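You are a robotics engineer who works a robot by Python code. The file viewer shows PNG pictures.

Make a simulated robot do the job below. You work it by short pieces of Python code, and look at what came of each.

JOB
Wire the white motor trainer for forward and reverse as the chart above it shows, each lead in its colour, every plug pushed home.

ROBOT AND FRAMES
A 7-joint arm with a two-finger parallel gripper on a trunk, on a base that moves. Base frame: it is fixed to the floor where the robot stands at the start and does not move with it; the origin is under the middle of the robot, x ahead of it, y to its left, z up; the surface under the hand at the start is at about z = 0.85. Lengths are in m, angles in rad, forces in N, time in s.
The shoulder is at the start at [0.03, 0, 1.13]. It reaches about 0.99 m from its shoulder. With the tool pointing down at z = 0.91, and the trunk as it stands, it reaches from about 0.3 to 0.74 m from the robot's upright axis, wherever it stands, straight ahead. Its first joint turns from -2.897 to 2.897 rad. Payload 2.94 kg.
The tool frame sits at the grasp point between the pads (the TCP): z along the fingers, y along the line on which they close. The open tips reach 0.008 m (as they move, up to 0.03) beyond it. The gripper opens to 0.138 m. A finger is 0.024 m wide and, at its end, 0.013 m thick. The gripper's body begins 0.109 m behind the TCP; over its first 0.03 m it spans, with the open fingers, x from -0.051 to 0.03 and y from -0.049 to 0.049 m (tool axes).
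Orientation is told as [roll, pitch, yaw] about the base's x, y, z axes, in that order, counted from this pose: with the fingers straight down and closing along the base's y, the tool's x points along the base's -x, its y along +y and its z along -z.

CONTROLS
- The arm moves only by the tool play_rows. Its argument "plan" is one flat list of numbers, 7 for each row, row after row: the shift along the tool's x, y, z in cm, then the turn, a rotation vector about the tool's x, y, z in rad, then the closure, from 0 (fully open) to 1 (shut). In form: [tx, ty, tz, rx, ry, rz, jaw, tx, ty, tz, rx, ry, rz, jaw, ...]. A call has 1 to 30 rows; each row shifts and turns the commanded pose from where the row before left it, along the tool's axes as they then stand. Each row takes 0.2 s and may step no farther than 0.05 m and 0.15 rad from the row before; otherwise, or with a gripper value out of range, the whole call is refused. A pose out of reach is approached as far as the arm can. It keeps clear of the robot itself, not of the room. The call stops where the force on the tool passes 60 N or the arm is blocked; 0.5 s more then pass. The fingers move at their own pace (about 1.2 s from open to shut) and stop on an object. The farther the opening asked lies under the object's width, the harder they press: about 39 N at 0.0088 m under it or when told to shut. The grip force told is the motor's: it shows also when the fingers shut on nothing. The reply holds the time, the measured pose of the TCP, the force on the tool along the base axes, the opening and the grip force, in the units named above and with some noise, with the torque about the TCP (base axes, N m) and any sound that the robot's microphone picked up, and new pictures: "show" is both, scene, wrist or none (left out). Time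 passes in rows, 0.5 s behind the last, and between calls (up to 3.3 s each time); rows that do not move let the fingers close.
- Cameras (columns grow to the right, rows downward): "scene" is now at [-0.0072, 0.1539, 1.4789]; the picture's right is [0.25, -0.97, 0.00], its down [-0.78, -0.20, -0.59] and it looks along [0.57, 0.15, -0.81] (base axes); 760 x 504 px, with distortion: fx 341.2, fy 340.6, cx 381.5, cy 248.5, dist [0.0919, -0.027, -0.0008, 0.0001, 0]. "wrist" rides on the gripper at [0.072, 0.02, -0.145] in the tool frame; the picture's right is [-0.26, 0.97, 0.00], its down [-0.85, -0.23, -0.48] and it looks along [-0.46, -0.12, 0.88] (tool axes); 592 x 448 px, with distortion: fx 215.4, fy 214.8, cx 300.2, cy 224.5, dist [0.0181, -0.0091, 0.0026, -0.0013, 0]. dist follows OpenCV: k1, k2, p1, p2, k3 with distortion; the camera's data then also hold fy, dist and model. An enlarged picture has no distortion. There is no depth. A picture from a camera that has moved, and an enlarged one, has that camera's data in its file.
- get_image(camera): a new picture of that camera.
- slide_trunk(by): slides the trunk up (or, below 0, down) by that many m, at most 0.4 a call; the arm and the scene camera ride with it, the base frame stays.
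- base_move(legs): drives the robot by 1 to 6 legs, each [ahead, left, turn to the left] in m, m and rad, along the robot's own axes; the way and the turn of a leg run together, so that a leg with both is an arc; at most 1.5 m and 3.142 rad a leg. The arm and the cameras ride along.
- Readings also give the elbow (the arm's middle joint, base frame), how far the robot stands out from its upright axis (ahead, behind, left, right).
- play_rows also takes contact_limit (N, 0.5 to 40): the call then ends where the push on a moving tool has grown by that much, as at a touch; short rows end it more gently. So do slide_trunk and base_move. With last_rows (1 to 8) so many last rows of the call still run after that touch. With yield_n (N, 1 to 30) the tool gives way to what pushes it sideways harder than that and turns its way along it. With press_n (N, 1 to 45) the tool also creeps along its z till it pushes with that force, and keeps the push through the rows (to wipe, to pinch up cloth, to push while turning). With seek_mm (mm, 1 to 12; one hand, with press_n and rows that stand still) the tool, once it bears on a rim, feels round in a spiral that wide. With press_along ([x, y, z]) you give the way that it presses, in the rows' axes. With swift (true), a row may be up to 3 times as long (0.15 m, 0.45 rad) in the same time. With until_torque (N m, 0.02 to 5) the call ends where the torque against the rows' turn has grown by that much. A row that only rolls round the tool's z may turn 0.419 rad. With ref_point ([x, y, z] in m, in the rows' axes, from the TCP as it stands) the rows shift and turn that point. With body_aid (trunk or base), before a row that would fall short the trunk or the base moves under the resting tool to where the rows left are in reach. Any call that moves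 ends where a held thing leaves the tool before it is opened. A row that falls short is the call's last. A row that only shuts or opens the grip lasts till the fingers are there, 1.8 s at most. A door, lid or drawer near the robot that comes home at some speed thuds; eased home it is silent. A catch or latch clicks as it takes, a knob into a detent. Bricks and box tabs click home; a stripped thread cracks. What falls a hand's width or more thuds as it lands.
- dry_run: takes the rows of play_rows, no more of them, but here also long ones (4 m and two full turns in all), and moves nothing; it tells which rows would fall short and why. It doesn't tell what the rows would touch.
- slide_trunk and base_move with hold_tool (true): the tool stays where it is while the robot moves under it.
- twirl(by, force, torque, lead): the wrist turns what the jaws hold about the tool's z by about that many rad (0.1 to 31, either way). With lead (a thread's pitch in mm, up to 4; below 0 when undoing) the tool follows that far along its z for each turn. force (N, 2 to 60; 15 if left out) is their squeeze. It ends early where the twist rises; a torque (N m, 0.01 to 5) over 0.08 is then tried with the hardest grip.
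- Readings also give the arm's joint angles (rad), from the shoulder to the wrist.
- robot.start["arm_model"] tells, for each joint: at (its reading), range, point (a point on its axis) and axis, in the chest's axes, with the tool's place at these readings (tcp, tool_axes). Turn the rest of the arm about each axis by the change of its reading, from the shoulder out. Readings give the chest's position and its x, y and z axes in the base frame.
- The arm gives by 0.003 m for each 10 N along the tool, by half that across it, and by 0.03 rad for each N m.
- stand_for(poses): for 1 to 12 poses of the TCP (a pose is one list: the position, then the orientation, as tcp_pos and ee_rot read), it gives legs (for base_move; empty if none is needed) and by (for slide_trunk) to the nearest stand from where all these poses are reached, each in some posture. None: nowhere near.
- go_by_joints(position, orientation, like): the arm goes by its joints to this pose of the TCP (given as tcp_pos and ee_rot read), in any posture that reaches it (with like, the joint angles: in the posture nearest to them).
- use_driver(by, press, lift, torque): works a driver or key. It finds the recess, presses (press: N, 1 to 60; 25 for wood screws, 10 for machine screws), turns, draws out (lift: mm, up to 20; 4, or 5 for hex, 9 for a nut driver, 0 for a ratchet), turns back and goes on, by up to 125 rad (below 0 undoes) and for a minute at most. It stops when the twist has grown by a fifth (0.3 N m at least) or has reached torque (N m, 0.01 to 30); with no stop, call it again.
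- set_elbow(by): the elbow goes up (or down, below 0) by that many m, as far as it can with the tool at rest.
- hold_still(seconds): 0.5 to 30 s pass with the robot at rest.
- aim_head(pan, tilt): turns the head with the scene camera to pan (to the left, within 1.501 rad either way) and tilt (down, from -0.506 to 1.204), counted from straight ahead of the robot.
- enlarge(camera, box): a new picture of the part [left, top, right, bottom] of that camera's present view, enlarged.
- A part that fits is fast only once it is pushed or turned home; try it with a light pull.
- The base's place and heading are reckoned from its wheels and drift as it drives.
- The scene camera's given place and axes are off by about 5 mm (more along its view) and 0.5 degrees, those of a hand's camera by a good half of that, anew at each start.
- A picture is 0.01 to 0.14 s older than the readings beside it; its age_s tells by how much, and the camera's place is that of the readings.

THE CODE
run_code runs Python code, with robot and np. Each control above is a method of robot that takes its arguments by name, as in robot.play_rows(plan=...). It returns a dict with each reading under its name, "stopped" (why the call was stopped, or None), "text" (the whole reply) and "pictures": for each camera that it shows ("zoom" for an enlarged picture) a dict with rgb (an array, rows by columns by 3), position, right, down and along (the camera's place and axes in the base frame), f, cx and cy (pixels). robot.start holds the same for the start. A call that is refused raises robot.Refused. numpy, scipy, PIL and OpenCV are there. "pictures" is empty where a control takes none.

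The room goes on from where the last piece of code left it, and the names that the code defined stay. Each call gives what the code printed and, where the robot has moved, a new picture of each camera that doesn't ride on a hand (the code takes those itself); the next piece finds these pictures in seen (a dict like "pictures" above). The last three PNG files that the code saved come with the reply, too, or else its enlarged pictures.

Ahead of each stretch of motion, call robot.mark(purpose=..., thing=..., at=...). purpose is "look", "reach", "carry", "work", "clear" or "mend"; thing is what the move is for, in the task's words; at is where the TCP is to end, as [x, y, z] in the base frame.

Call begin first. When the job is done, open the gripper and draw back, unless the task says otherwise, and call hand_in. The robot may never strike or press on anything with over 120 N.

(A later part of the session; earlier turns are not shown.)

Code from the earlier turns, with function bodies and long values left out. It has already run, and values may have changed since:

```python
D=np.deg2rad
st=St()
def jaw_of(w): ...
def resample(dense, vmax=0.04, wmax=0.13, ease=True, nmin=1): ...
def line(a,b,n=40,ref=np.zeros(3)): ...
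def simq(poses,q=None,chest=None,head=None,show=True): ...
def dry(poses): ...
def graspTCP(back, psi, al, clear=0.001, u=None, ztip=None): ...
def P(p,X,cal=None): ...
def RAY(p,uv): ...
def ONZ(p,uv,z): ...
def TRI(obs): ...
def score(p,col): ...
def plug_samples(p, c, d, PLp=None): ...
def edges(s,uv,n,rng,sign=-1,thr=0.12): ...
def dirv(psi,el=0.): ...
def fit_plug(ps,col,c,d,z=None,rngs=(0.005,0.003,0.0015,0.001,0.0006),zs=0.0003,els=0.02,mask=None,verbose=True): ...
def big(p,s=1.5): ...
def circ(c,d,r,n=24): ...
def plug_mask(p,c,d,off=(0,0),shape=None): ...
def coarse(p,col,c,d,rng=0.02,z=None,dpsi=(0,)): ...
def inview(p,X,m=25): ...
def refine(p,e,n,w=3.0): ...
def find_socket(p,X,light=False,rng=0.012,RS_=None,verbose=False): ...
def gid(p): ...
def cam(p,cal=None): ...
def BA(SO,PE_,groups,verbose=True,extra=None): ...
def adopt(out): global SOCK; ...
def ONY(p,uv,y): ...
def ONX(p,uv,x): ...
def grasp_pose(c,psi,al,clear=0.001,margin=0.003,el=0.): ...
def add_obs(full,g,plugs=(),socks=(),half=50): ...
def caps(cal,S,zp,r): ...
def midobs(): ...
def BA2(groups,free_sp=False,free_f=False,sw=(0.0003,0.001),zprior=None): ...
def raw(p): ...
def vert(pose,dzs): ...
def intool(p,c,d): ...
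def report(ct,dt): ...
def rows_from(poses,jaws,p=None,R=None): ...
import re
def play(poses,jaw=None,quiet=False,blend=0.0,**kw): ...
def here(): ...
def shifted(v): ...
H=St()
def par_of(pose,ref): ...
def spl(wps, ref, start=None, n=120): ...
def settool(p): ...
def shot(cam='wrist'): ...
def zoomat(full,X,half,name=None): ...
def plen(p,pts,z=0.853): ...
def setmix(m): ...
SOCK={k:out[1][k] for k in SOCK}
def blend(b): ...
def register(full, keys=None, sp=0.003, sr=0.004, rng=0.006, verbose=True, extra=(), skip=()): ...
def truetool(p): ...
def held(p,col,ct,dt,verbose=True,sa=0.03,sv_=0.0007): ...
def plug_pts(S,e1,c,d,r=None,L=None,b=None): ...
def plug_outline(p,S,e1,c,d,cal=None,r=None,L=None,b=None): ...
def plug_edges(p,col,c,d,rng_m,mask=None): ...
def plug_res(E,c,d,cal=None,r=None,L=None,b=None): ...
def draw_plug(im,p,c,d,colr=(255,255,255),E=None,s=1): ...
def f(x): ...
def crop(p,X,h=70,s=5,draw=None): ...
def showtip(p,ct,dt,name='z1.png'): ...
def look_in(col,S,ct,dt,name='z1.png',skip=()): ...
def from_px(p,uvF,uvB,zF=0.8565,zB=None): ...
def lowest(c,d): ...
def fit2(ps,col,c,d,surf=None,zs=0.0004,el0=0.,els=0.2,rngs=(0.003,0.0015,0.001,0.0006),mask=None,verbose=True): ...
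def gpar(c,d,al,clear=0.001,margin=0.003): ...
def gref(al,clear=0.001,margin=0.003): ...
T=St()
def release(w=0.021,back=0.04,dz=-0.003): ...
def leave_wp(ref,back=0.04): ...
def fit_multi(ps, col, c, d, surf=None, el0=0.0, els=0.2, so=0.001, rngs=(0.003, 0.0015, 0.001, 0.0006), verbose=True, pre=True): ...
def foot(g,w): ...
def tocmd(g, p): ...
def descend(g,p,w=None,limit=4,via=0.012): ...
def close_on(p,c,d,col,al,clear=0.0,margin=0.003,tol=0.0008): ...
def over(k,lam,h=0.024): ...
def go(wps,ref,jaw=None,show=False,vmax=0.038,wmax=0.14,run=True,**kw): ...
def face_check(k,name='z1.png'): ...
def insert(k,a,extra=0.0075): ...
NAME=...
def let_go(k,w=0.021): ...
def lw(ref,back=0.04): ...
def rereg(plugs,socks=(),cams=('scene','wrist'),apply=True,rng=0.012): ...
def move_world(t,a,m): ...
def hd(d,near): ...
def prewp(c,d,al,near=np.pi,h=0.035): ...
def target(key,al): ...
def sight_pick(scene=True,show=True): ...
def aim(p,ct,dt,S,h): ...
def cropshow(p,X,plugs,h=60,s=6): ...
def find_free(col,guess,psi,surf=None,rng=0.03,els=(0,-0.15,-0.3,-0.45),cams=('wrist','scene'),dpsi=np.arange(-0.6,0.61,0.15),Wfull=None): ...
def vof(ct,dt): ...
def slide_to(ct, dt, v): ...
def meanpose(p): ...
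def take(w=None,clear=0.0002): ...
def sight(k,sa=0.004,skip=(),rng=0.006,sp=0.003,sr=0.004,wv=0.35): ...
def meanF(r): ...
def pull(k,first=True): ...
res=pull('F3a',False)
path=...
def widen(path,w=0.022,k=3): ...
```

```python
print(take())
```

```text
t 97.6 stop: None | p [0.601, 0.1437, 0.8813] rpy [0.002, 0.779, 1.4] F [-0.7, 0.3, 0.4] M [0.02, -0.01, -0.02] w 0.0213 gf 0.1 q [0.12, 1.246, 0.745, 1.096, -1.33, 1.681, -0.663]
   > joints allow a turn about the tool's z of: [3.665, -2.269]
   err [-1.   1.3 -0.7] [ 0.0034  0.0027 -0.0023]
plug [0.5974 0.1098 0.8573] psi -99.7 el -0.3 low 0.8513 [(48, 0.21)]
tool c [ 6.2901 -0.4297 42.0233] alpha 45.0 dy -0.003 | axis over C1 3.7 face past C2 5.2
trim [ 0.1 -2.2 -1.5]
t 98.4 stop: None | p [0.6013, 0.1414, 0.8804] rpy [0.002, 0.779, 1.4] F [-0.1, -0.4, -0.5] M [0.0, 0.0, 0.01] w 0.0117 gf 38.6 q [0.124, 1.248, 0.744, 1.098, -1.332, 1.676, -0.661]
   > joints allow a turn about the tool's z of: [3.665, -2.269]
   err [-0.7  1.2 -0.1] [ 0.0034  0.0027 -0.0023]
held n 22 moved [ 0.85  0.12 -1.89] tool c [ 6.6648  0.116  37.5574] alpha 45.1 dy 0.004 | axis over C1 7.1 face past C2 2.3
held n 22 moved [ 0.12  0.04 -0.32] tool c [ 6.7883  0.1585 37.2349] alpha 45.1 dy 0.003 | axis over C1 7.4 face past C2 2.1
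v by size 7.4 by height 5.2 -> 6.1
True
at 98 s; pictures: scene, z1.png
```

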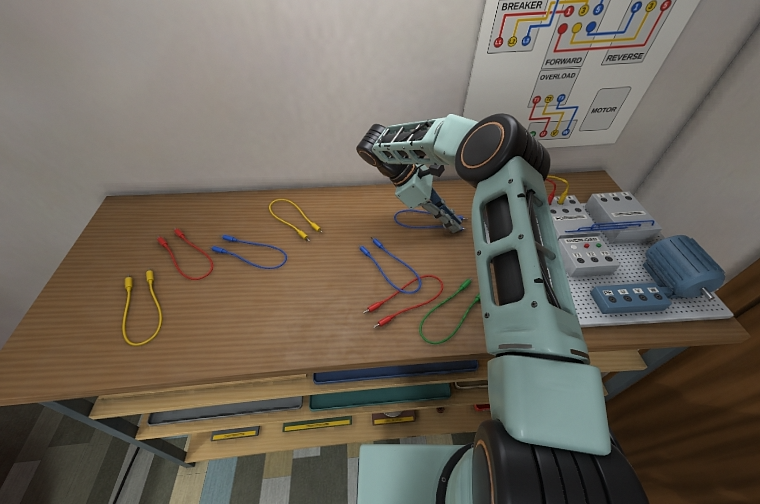

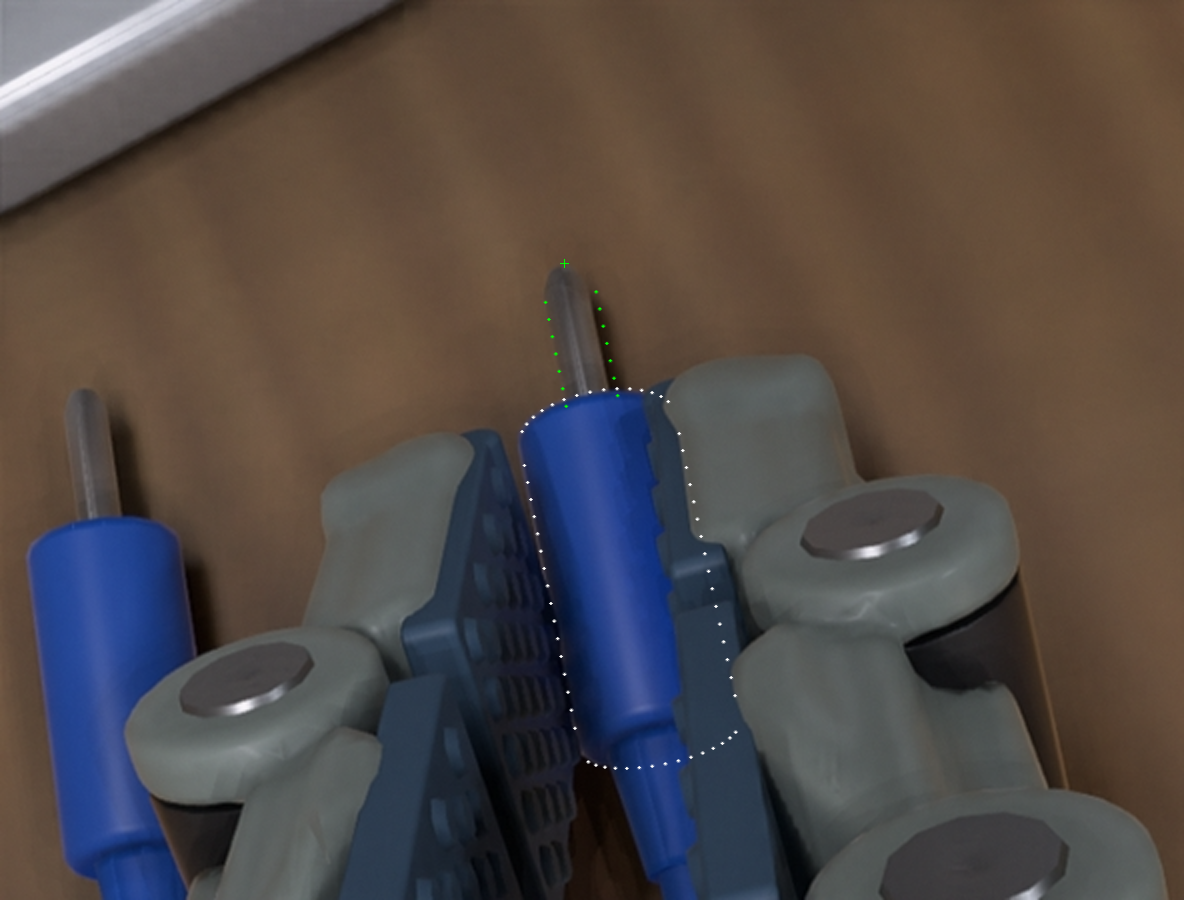

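```python
H.ct=slide_to(H.ct,H.dt,0.0055)
blend(0.4)
robot.mark(purpose='carry',thing='blue lead to L3',at=list(SOCK['L3']+[-0.02,0,0.05]))
E_=np.pi/2+H.al
r=go([[0.59,0.125,0.97,D(258),D(50)],[0.535,0.19,1.15,D(232),D(80)],[0.48,0.225,1.185,D(205),D(96)],[0.46,0.215,1.14,D(194),D(102)],[0.495,0.08,1.05,D(193),D(121)],[0.553,-0.034,0.97,D(195),E_],over('L3',195)],H.ct,show=True)
```

```text
rows 26
[ 0.06  1.16  0.59  1.1  -1.18  1.61 -0.7 ] e0.0000 elb [0.35 0.18 1.25] wr [0.635 0.329 1.096]
[ 0.04  0.95  0.54  1.09 -0.97  1.67 -0.82] e0.0000 elb [0.32 0.19 1.32] wr [0.632 0.323 1.224]
[ 0.09  0.77  0.53  0.98 -0.67  1.77 -0.83] e0.0000 elb [0.28 0.18 1.37] wr [0.619 0.284 1.367]
[ 0.21  0.54  0.52  1.08 -0.34  1.7  -0.62] e0.0000 elb [0.22 0.16 1.42] wr [0.562 0.233 1.463]
[ 0.29  0.24  0.47  1.39 -0.09  1.47 -0.35] e0.0000 elb [0.13 0.16 1.47] wr [0.475 0.216 1.495]
[ 0.36 -0.01  0.36  1.87  0.08  1.02 -0.27] e0.0000 elb [0.04 0.18 1.49] wr [0.388 0.183 1.424]
[ 0.45  0.    0.15  2.09  0.39  0.66 -0.79] e0.0000 elb [0.05 0.17 1.49] wr [0.351 0.077 1.346]
[ 0.68  0.21  0.11  2.12  1.02  0.55 -1.65] e0.0000 elb [0.1  0.12 1.48] wr [ 0.332 -0.031  1.261]
[ 0.87  0.53  0.25  1.99  1.34  0.5  -2.13] e0.0000 elb [0.15 0.03 1.42] wr [ 0.361 -0.089  1.166]
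[ 0.94  0.59  0.36  1.97  1.33  0.43 -2.15] e0.0000 elb [0.16 0.01 1.41] wr [ 0.369 -0.088  1.151]
dry: every row is in reach
t 104.2 stop: None | p [0.5525, -0.0386, 0.9571] rpy [-0.006, -0.785, 0.267] F [0.3, -0.4, -0.1] M [-0.02, -0.02, 0.0] w 0.0117 gf 39.1 q [1.365, 0.782, 0.911, 1.983, 0.396, 0.161, -1.414]
   > joints allow a turn about the tool's z of: [5.236, -2.967]
   err [-2.7 -0.3 -1.6] [-0.0045  0.0005  0.001 ]
at 104 s; pictures: scene
```

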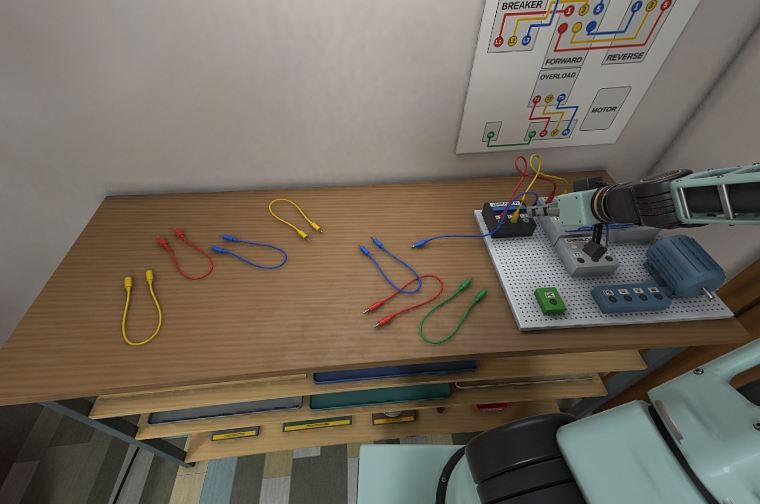

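```python
a=sight('L3')
```

```text
reg [-1.34 -0.52 -1.97 -1.19  0.55 -2.29] sd [0.21 0.59 0.29 2.8  1.06 0.54]
    {'L3': [-0.1, -0.2], 'F5a': [-0.0, 0.1], 'F1b': [0.1, 0.1], 'F3b': [0.1, 0.0], 'F5b': [-0.1, -0.1], 'R1': [0.1, 0.1], 'R3': [-0.0, 0.1], 'R5': [-0.0, -0.2]}
held n 24 moved [ 0.16  0.05 -0.19] tool c [ 6.2329 -0.008  39.0742] alpha 45.0 dy 0.022 | axis over C1 5.8 face past C2 3.0
v grasp 5.5 now 5.8; sideways slip 0.10
tip-socket [-3.48 -1.47  8.49] tilt [-0.001 -0.001 -0.   ]
at 105 s; pictures: z1.png, w.png
```

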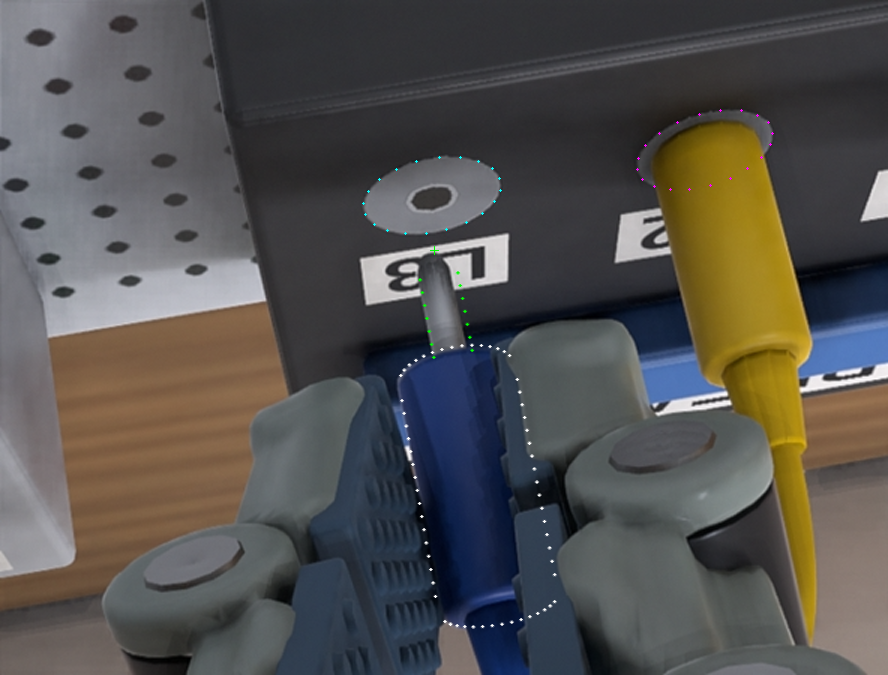

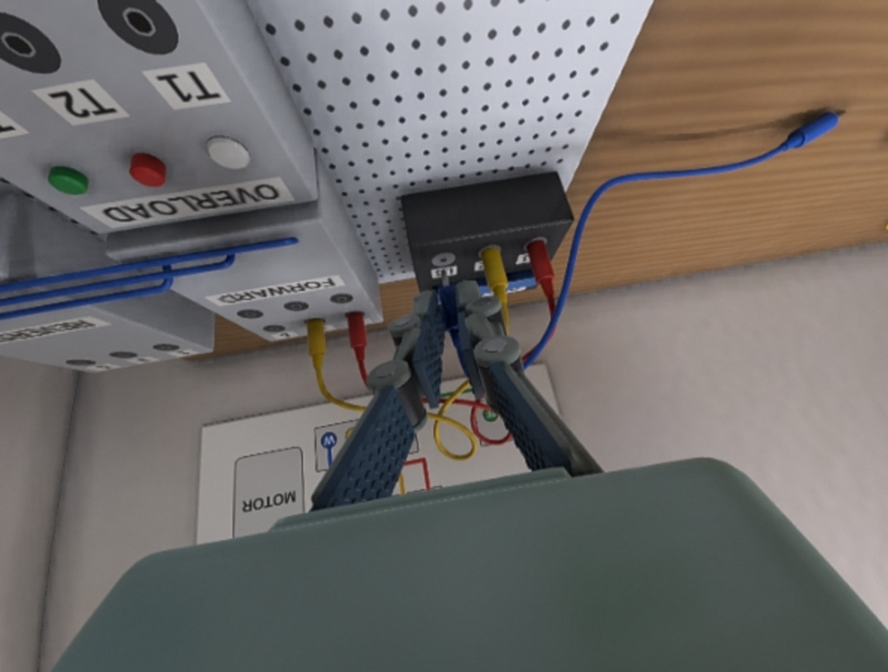

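```python
ok=insert('L3',a);print(ok)
if ok: print(pull('L3'))
S=shot('scene');zs=zoomat(S,np.array([0.56,0.1,0.92]),80,'z2.png')
```

```text
t 106.4 stop: stopped in row 6: the force on the tool changed by as much as was asked; the commanded pose now lies on the row's line, as far along as the tool got | p [0.5572, -0.0375, 0.9474] rpy [-0.006, -0.785, 0.269] F [0.0, -0.5, 1.4] M [-0.03, -0.04, 0.04] w 0.0117 gf 38.7 q [1.34, 0.806, 0.899, 1.97, 0.387, 0.143, -1.412]
   > joints allow a turn about the tool's z of: [5.236, -3.142]
   > stopped in row 6: the force on the tool changed by as much as was asked; the commanded pose now lies on the row's line, as far along as the tool got
   err [0. 0. 0.] [0. 0. 0.]
held n 24 moved [-0.38 -0.44  0.38] tool c [ 5.793  -0.4662 39.6314] alpha 44.6 dy -0.001 | axis over C1 5.2 face past C2 3.2
face-socket [ 2.9   0.02 13.4 ]
False
at 109 s; pictures: scene, z1.png, z2.png
```

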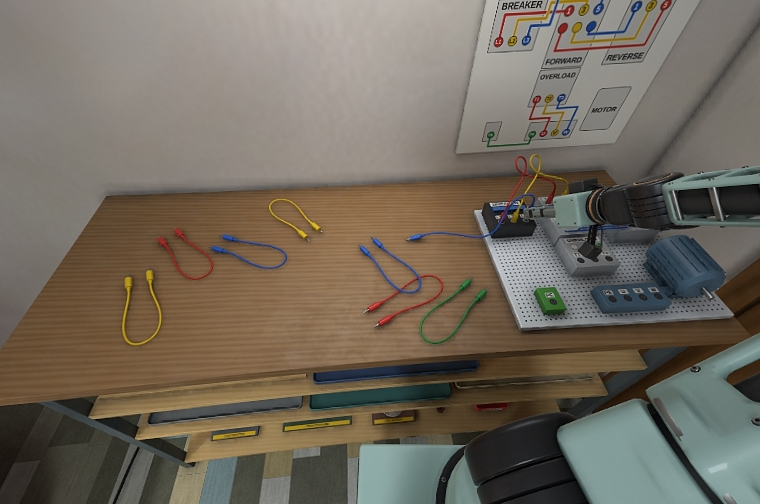

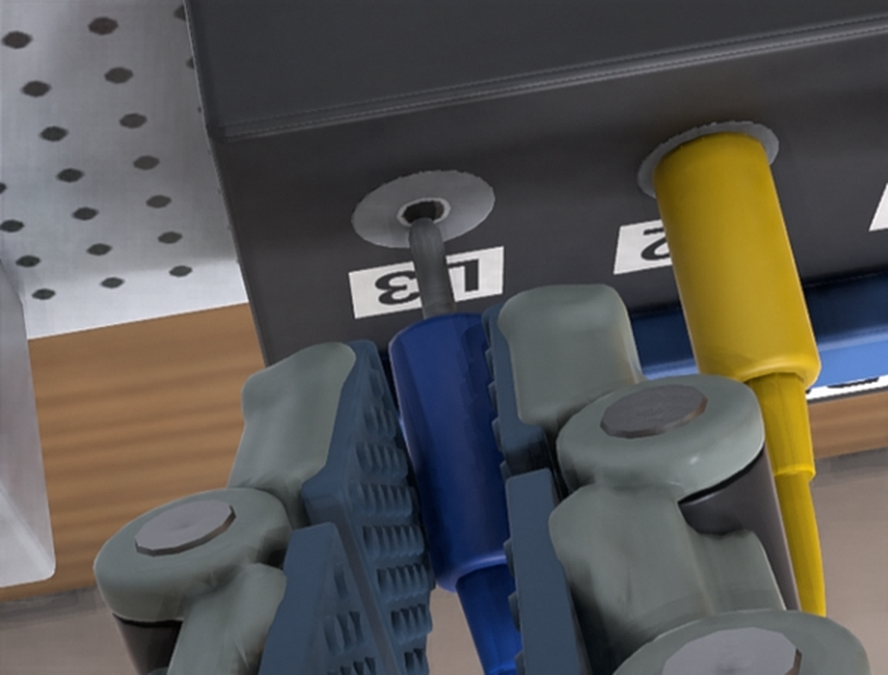

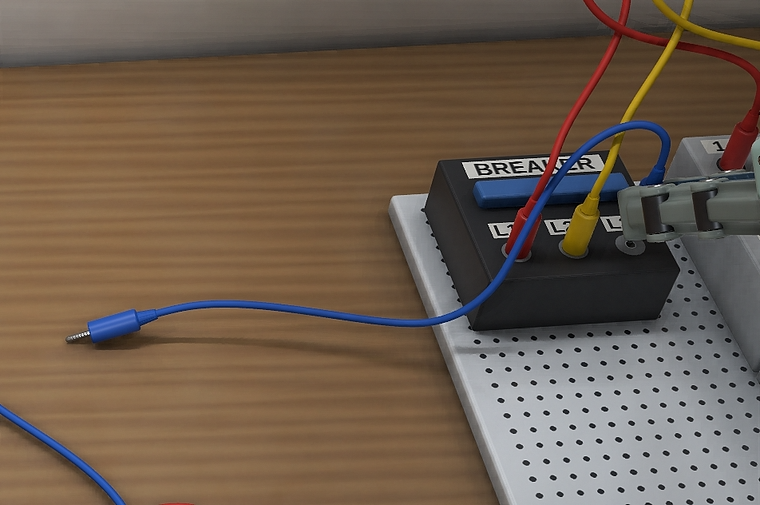

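```python
robot.mark(purpose='mend',thing='blue plug on the rim of L3',at=list(st.cp+[-0.0025,0,0.001]))
a=sight('L3');a=(a[0]-[0,0,0.0008],a[1])
play([(0.5*(st.cp+a[0])+[0,0,0.0005],a[1]),a])
```

```text
reg [-1.33 -0.31 -1.7  -0.4   1.13 -2.32] sd [0.19 0.55 0.27 2.7  1.02 0.52]
    {'L3': [-0.3, -0.3], 'F5a': [-0.1, 0.1], 'F1b': [0.8, 0.3], 'F3b': [-0.0, 0.0], 'F5b': [-0.3, 0.0], 'R1': [0.0, -0.0], 'R3': [-0.0, -0.1], 'R5': [0.1, -0.0]}
held n 24 moved [-0.25 -0.43  0.32] tool c [ 5.8264 -0.4807 39.589 ] alpha 45.0 dy -0.006 | axis over C1 5.1 face past C2 3.1
v grasp 5.5 now 5.1; sideways slip 0.41
tip-socket [ 2.75 -0.18 -0.6 ] tilt [0.007 0.003 0.   ]
t 111.9 stop: None | p [0.5544, -0.0361, 0.9483] rpy [0.008, -0.789, 0.258] F [-0.4, 0.2, -0.2] M [-0.02, 0.05, -0.01] w 0.0117 gf 38.6 q [1.353, 0.808, 0.906, 1.974, 0.389, 0.15, -1.414]
   > joints allow a turn about the tool's z of: [5.236, -3.142]
   err [-0.2  1.5 -0.9] [ 0.0038 -0.0039 -0.0011]
at 112 s; pictures: scene, z1.png, w.png
```

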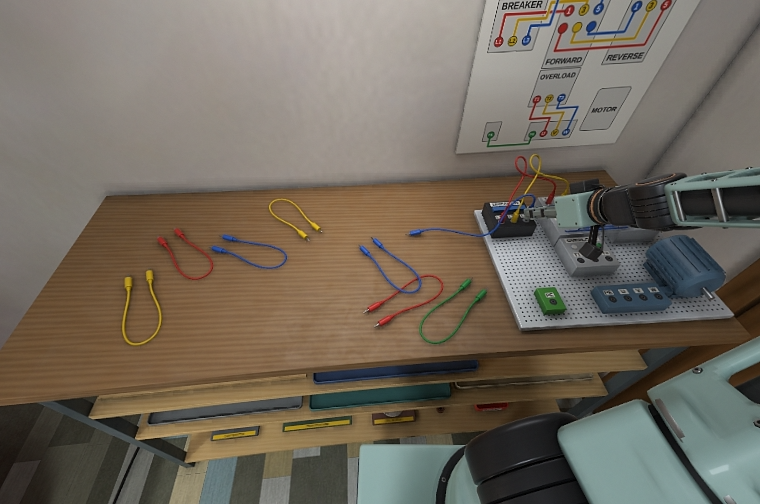

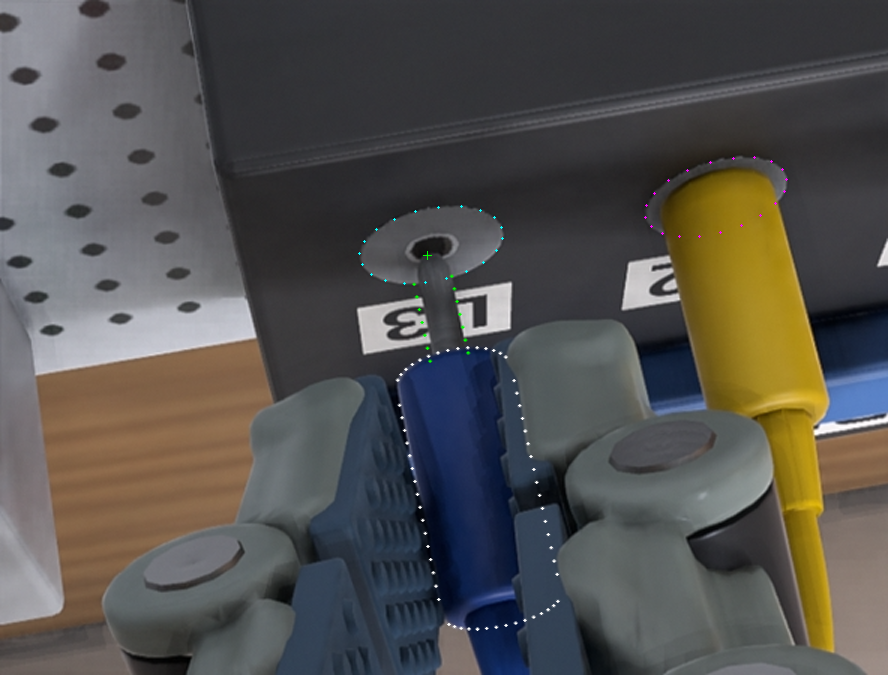

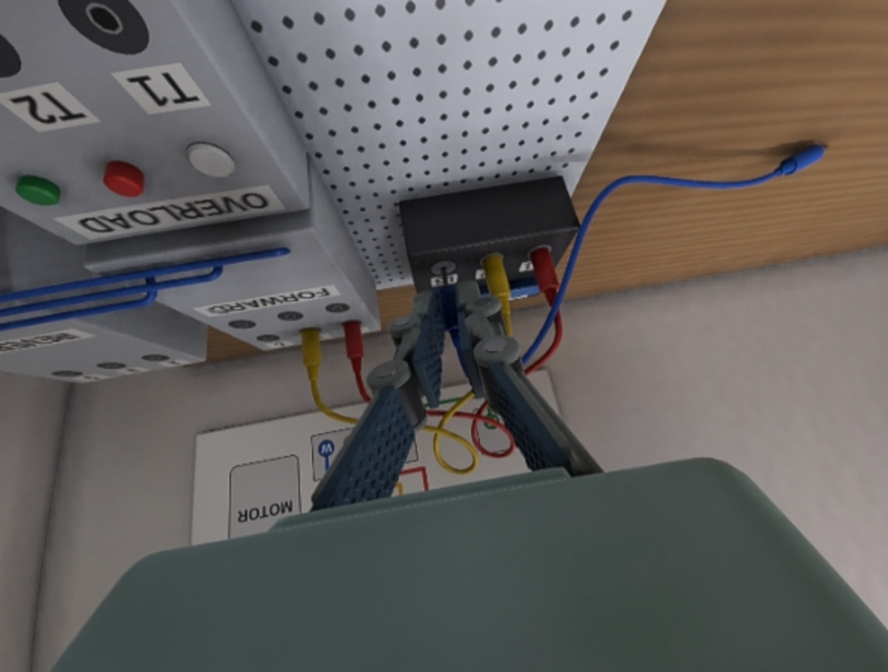

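```python
a=sight('L3')
```

```text
reg [-0.89 -0.15  0.18 -2.61  0.62 -2.09] sd [0.11 0.13 0.05 0.69 0.34 0.39]
    {'L3': [-0.1, -0.1], 'F5a': [-0.1, 0.0], 'F1b': [0.1, 0.4], 'F3b': [0.0, -0.1], 'F5b': [-0.2, -0.1], 'T1': [0.0, -0.0], 'R1': [0.3, -0.1], 'R3': [0.1, -0.1], 'R5': [-0.2, 0.1]}
held n 24 moved [-0.26 -0.44  0.32] tool c [ 5.8191 -0.4956 39.585 ] alpha 45.0 dy -0.007 | axis over C1 5.1 face past C2 3.1
v grasp 5.5 now 5.1; sideways slip 0.42
tip-socket [0.76 0.15 0.4 ] tilt [-0.002  0.003  0.   ]
at 115 s; pictures: z1.png, w.png
```

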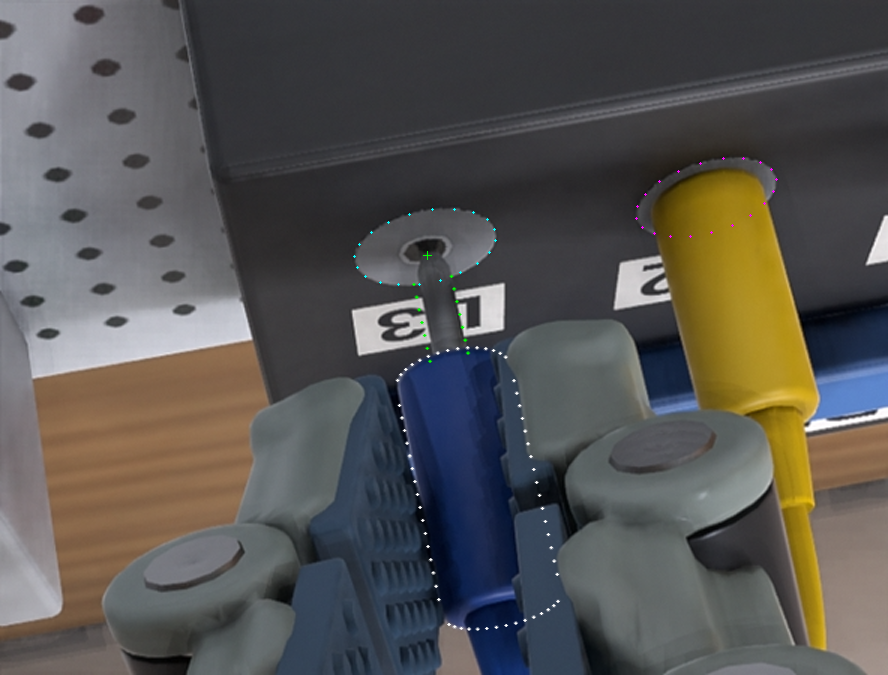

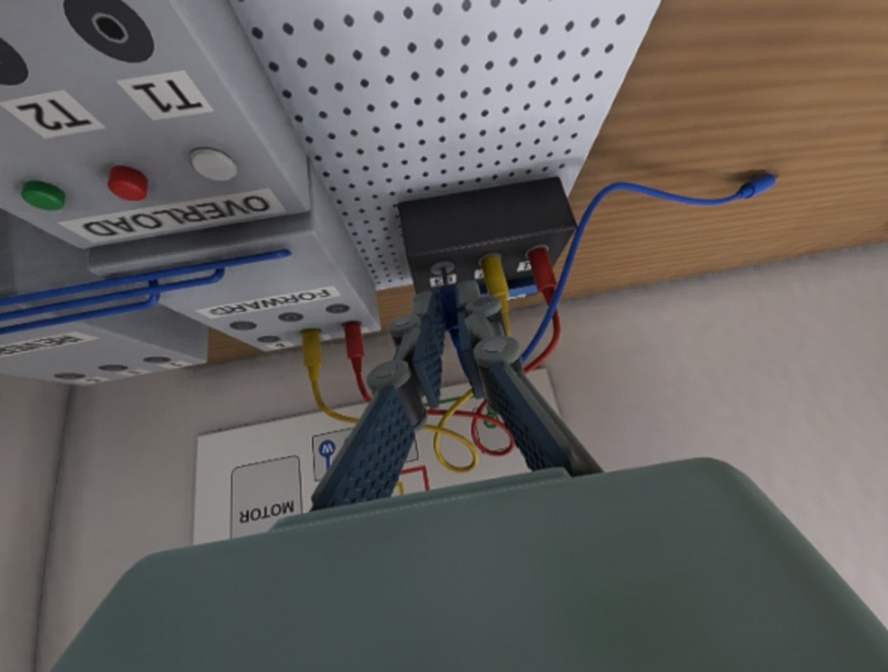

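```python
def insert(k,a,extra=0.0075):
    robot.mark(purpose='work',thing='push the plug home in '+NAME[k],at=list(a[0]-[0,0,0.016]))
    h=st.cp[2]-a[0][2]+0.002   # present height of the tip
    hs=[x for x in (0.006,0.0035,0.0015) if x<h-0.0008] or [h]
    path=[(a[0]+np.array([0,0,x-0.002]),a[1]) for x in hs+[-0.0005,-0.002,-0.004,-0.006]]
    r=play(path,contact_limit=5)
    if r['stopped']:
        e=face_check(k)
        if e[2]>11: return False
        tot=e[2]*1e-3+extra
    else: tot=0.008+extra
    fw=st.cR[:,2].copy();fw[2]=0;fw/=np.linalg.norm(fw);b=here()
    path=[(b[0]+np.array([0,0,-t])+fw*max(0,t-0.006)*0.1,b[1]) for t in np.linspace(0,tot,8)[1:]]
    r=play(path,contact_limit=26);H.snap='snap' in r['text'];H.F=np.array(r['ft_force'])
    e=face_check(k);H.e=e
    return H.snap and e[2]<0.9
ok=insert('L3',a);print(ok)
if ok: print(pull('L3'))
S=shot('scene');zs=zoomat(S,np.array([0.56,0.1,0.92]),80,'z2.png')
```

```text
t 116.7 stop: None | p [0.554, -0.0378, 0.9439] rpy [0.005, -0.791, 0.261] F [-0.1, 0.4, 1.8] M [0.0, -0.04, 0.01] w 0.0117 gf 38.6 q [1.356, 0.826, 0.909, 1.976, 0.382, 0.14, -1.422]
   > joints allow a turn about the tool's z of: [5.236, -3.142]
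   err [ 0.1 -0.1  1. ] [ 0.0041 -0.009  -0.0002]
t 118.4 stop: None | p [0.5554, -0.0376, 0.9332] rpy [-0.001, -0.796, 0.264] F [-0.5, -0.7, 12.9] M [0.01, -0.28, 0.01] w 0.0117 gf 38.5 q [1.356, 0.859, 0.909, 1.977, 0.368, 0.11, -1.433]
   > joints allow a turn about the tool's z of: [5.236, -3.142]
   > heard: snap
   err [ 0.6 -0.1  5.8] [ 0.0013 -0.0149 -0.0015]
held n 24 moved [-0.3   0.34  0.5 ] tool c [ 5.6137 -0.1278 39.8198] alpha 44.5 dy 0.012 | axis over C1 5.0 face past C2 3.2
face-socket [ 0.57  0.2  -0.43]
True
t 120.0 stop: None | p [0.5559, -0.0375, 0.9336] rpy [0.004, -0.781, 0.26] F [2.8, -0.6, -6.2] M [-0.09, -0.01, -0.08] w 0.0117 gf 38.8 q [1.342, 0.836, 0.894, 1.976, 0.374, 0.124, -1.417]
   > mean force: [2.9, -1.26, -5.53]
   > joints allow a turn about the tool's z of: [5.236, -3.142]
   err [ 1.1 -0.  -3.4] [ 0.0008  0.0005 -0.0019]
held n 24 moved [-0.33  0.29  0.53] tool c [ 5.5839 -0.1745 39.848 ] alpha 44.4 dy 0.015 | axis over C1 5.0 face past C2 3.3
face-socket [ 0.61  0.17 -0.39]
(np.True_, array([ 2.9 , -1.26, -5.53]))
at 120 s; pictures: scene, z1.png, z2.png
```

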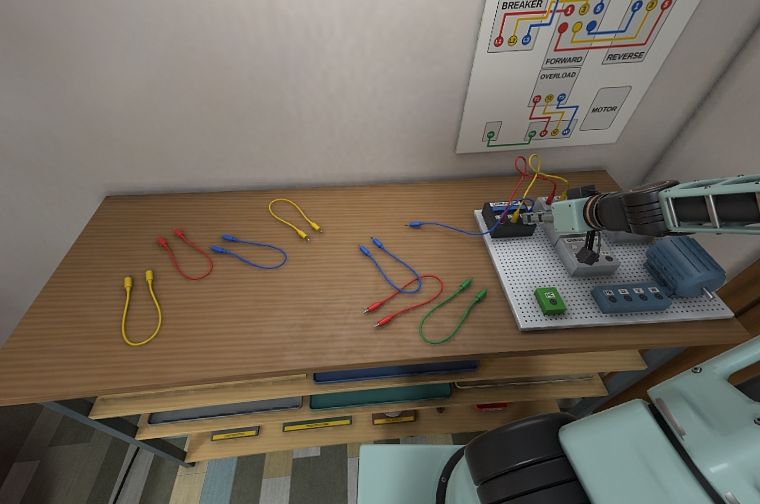

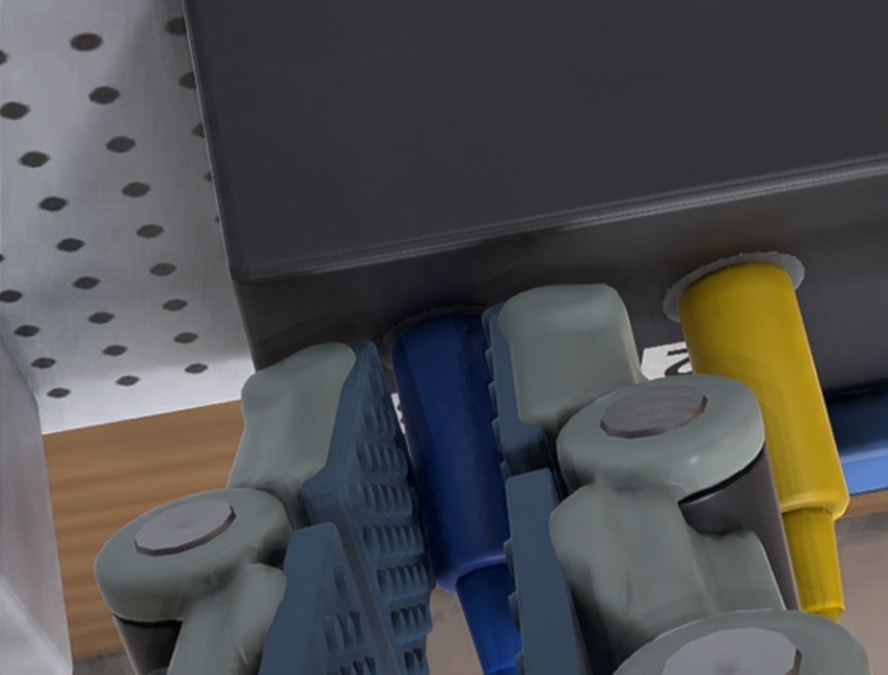

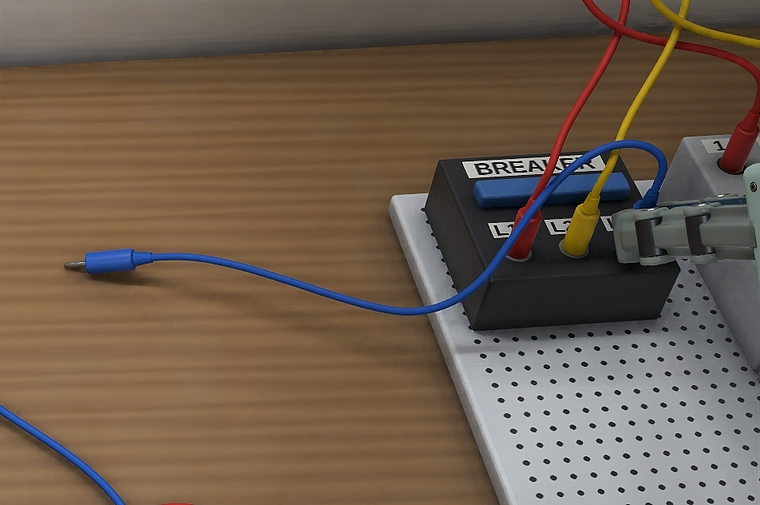

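```python
def pull(k,first=True):
    b=here()
    if first:
        up=max(H.F[2],0)*0.00048+0.0025;a=(b[0]+np.array([0,0,up]),b[1]);r=play([(b[0]+np.array([0,0,up*0.6]),b[1]),a,a,a])
    if not first or meanF(r)[2]>-1.2:
        a=shifted([0,0,0.0018]);r=play([a,a,a])
    e=face_check(k);return e[2]<0.9,meanF(r)
S=shot('scene');g0=ONZ(S,(411,226),0.858);print(g0);W=shot();register(W,verbose=False)
c,d=find_free('b',g0,D(100),cams=('scene','wrist'),Wfull=W)
```

```text
[0.604  0.2405 0.858 ]
scene coarse 0.86 [0.6102 0.2426 0.8563] [ 0.1195  0.9478 -0.2955]
wrist coarse 0.73
plug [0.6119 0.2427 0.8562] psi 77.6 el -18.6 low 0.8507 [(48, 0.09), (37, 0.12)] off [[-0.2, 0.1, 0.0], [0.2, -0.1, -0.3]]
plug [0.6119 0.2427 0.8562] psi 77.6 el -18.6 low 0.8507 [(48, 0.09), (37, 0.14)] off [[-0.2, 0.1, 0.0], [0.2, -0.1, -0.3]]
at 120 s; pictures: z1.png
```

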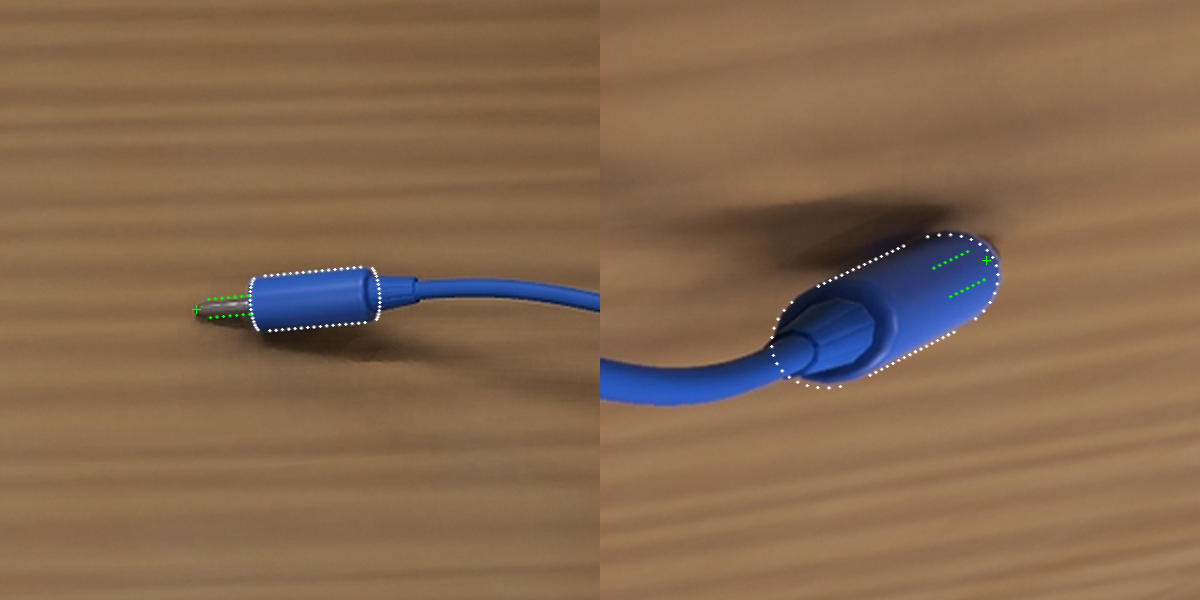

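```python
let_go('L3',0.0175)
T.al=D(40);ref=gref(T.al,0.0003)
robot.mark(purpose='reach',thing='second plug of the blue lead for FORWARD 5',at=list(gpar(T.c,T.d,T.al)[0]))
def reach(wps,ref,w=0.022,k=3,show=False):
    path=resample(spl(wps,ref),vmax=0.038,wmax=0.14);print('rows',len(path))
    if show: simq(path[::3]+path[-1:])
    r=dry(path)
    if r['text'].startswith('every row is in reach'): return play(path,widen(path,w,k))
reach([lw(ref,0.05),[0.50,0.04,1.02,D(170),D(112)],[0.55,0.19,1.0,D(110),D(72)],prewp(T.c,T.d,T.al,D(90))],ref,show=True);
```

```text
rows 21
[ 1.42  0.82  0.95  2.    0.2   0.15 -1.26] e0.0000 elb [ 0.08 -0.09  1.36] wr [ 0.356 -0.094  1.141]
[ 1.39  0.34  0.94  2.14  0.29  0.3  -0.91] e0.0000 elb [0.06 0.05 1.46] wr [ 0.335 -0.025  1.25 ]
[ 0.77  0.19  0.53  1.99 -0.13  0.64  0.05] e0.0000 elb [0.09 0.13 1.48] wr [0.399 0.069 1.314]
[ 0.47  0.36  0.41  1.72 -0.22  1.01  0.56] e0.0000 elb [0.16 0.12 1.46] wr [0.484 0.114 1.327]
[ 0.33  0.54  0.3   1.45 -0.07  1.26  0.84] e0.0000 elb [0.22 0.12 1.42] wr [0.554 0.116 1.319]
[0.28 0.65 0.21 1.33 0.17 1.32 1.08] e0.0000 elb [0.25 0.12 1.4 ] wr [0.585 0.095 1.293]
[0.28 0.74 0.16 1.41 0.43 1.1  1.23] e0.0000 elb [0.27 0.11 1.37] wr [0.583 0.079 1.211]
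[0.27 0.81 0.14 1.47 0.57 0.93 1.25] e0.0000 elb [0.29 0.11 1.35] wr [0.576 0.08  1.155]
dry: every row is in reach
t 125.5 stop: None | p [0.6078, 0.2235, 0.9232] rpy [-0.003, 0.549, -1.786] F [0.4, 0.4, -0.2] M [-0.04, -0.01, 0.02] w 0.0224 gf 0.0 q [0.389, 0.834, 0.335, 1.466, 0.398, 0.881, 1.365]
   > joints allow a turn about the tool's z of: [1.92, -5.236]
   err [0.9 4.6 0.8] [0.0011 0.0024 0.0026]
at 125 s; pictures: scene
```

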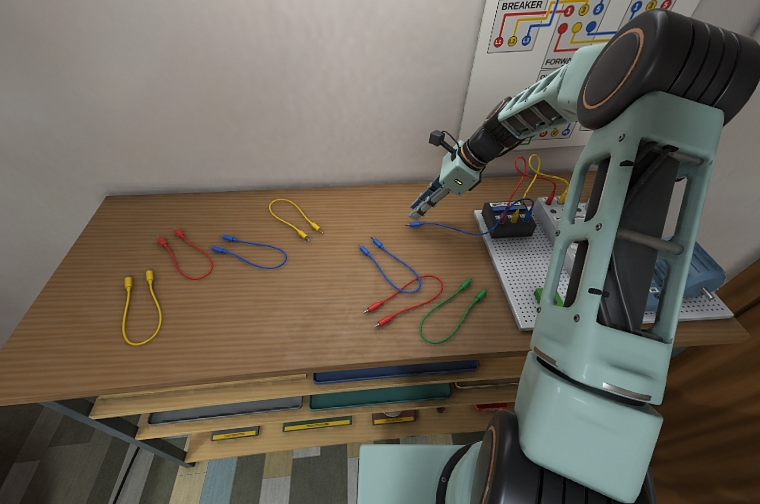

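```python
T.views=[];sight_pick()
```

```text
coarse [-1.2  0.4  0. ] 0.91
plug [0.611  0.2431 0.8562] psi 78.2 el -18.4 low 0.8507 [(48, 0.09), (48, 0.11)] off [[0.3, -0.3, 0.4], [-0.3, 0.3, -0.6]]
at 125 s; pictures: z1.png, w.png
```

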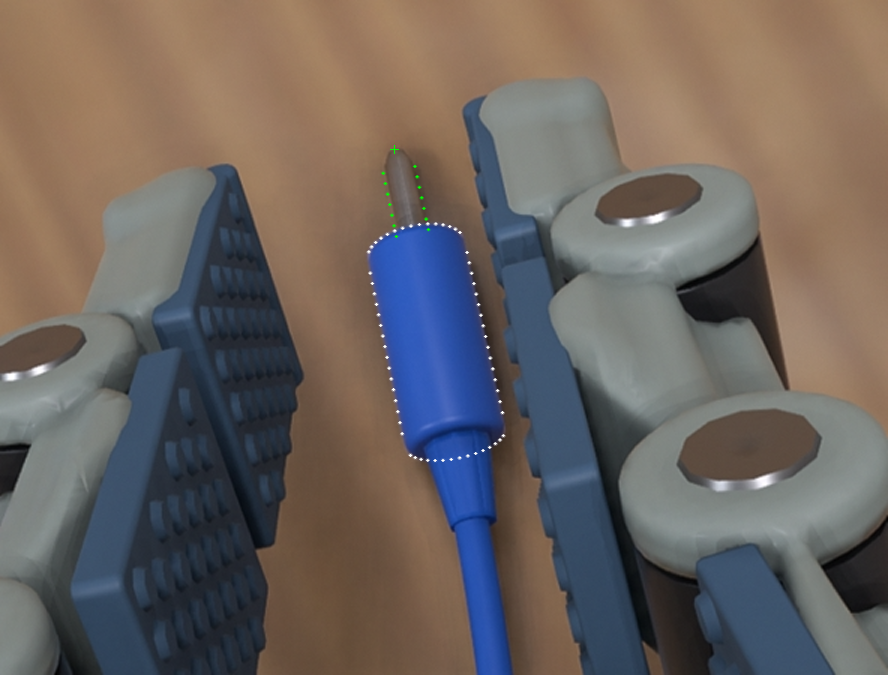

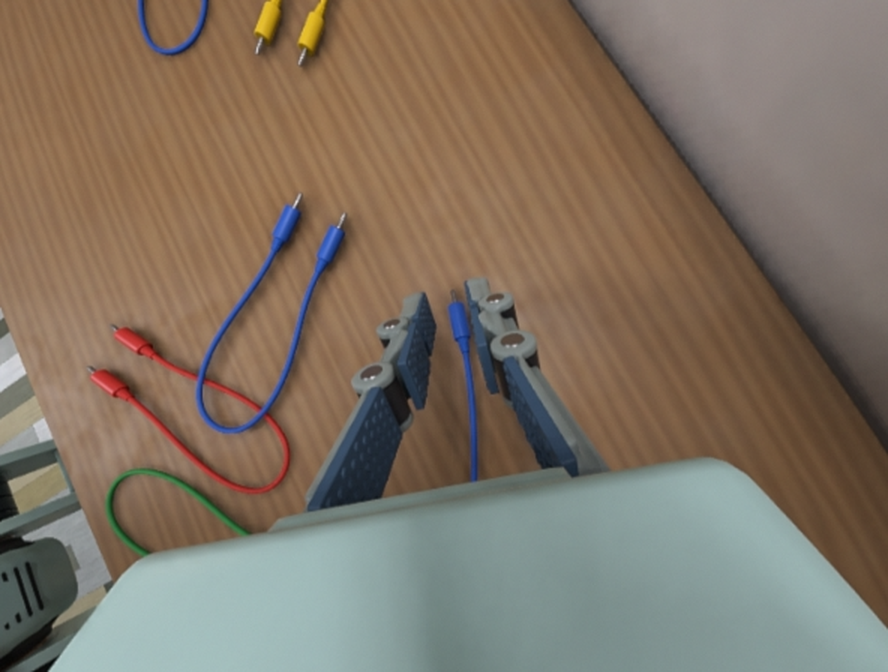

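```python
print(take())
```

```text
t 127.5 stop: None | p [0.6068, 0.2171, 0.8873] rpy [-0.001, 0.551, -1.777] F [-0.7, -0.7, 0.6] M [0.04, 0.01, -0.01] w 0.0224 gf 0.0 q [0.398, 0.899, 0.332, 1.461, 0.398, 0.841, 1.314]
   > joints allow a turn about the tool's z of: [1.92, -5.236]
   err [1.4 1.5 1.1] [0.0021 0.0021 0.0021]
plug [0.6109 0.2436 0.856 ] psi 78.0 el -18.4 low 0.8505 [(48, 0.54)]
tool c [ 6.4053 -1.0905 41.1371] alpha 40.1 dy 0.002 | axis over C1 6.3 face past C2 5.7
trim [-0.5  2.9 -0.4]
t 128.4 stop: None | p [0.606, 0.2197, 0.8879] rpy [-0.001, 0.551, -1.777] F [-0.7, 0.6, 0.2] M [0.02, -0.02, -0.01] w 0.0119 gf 38.1 q [0.393, 0.895, 0.333, 1.47, 0.4, 0.833, 1.318]
   > joints allow a turn about the tool's z of: [1.92, -5.236]
   err [1.1 1.2 2.1] [0.0021 0.0021 0.0021]
held n 24 moved [ 0.09  0.22 -1.42] tool c [ 4.3965  0.2236 37.9625] alpha 40.1 dy 0.010 | axis over C1 6.8 face past C2 2.0
held n 24 moved [ 0.11  0.04 -0.26] tool c [ 4.5044  0.266  37.7003] alpha 40.1 dy 0.010 | axis over C1 7.0 face past C2 1.8
v by size 7.0 by height 5.0 -> 5.8
True
at 128 s; pictures: scene, z1.png
```

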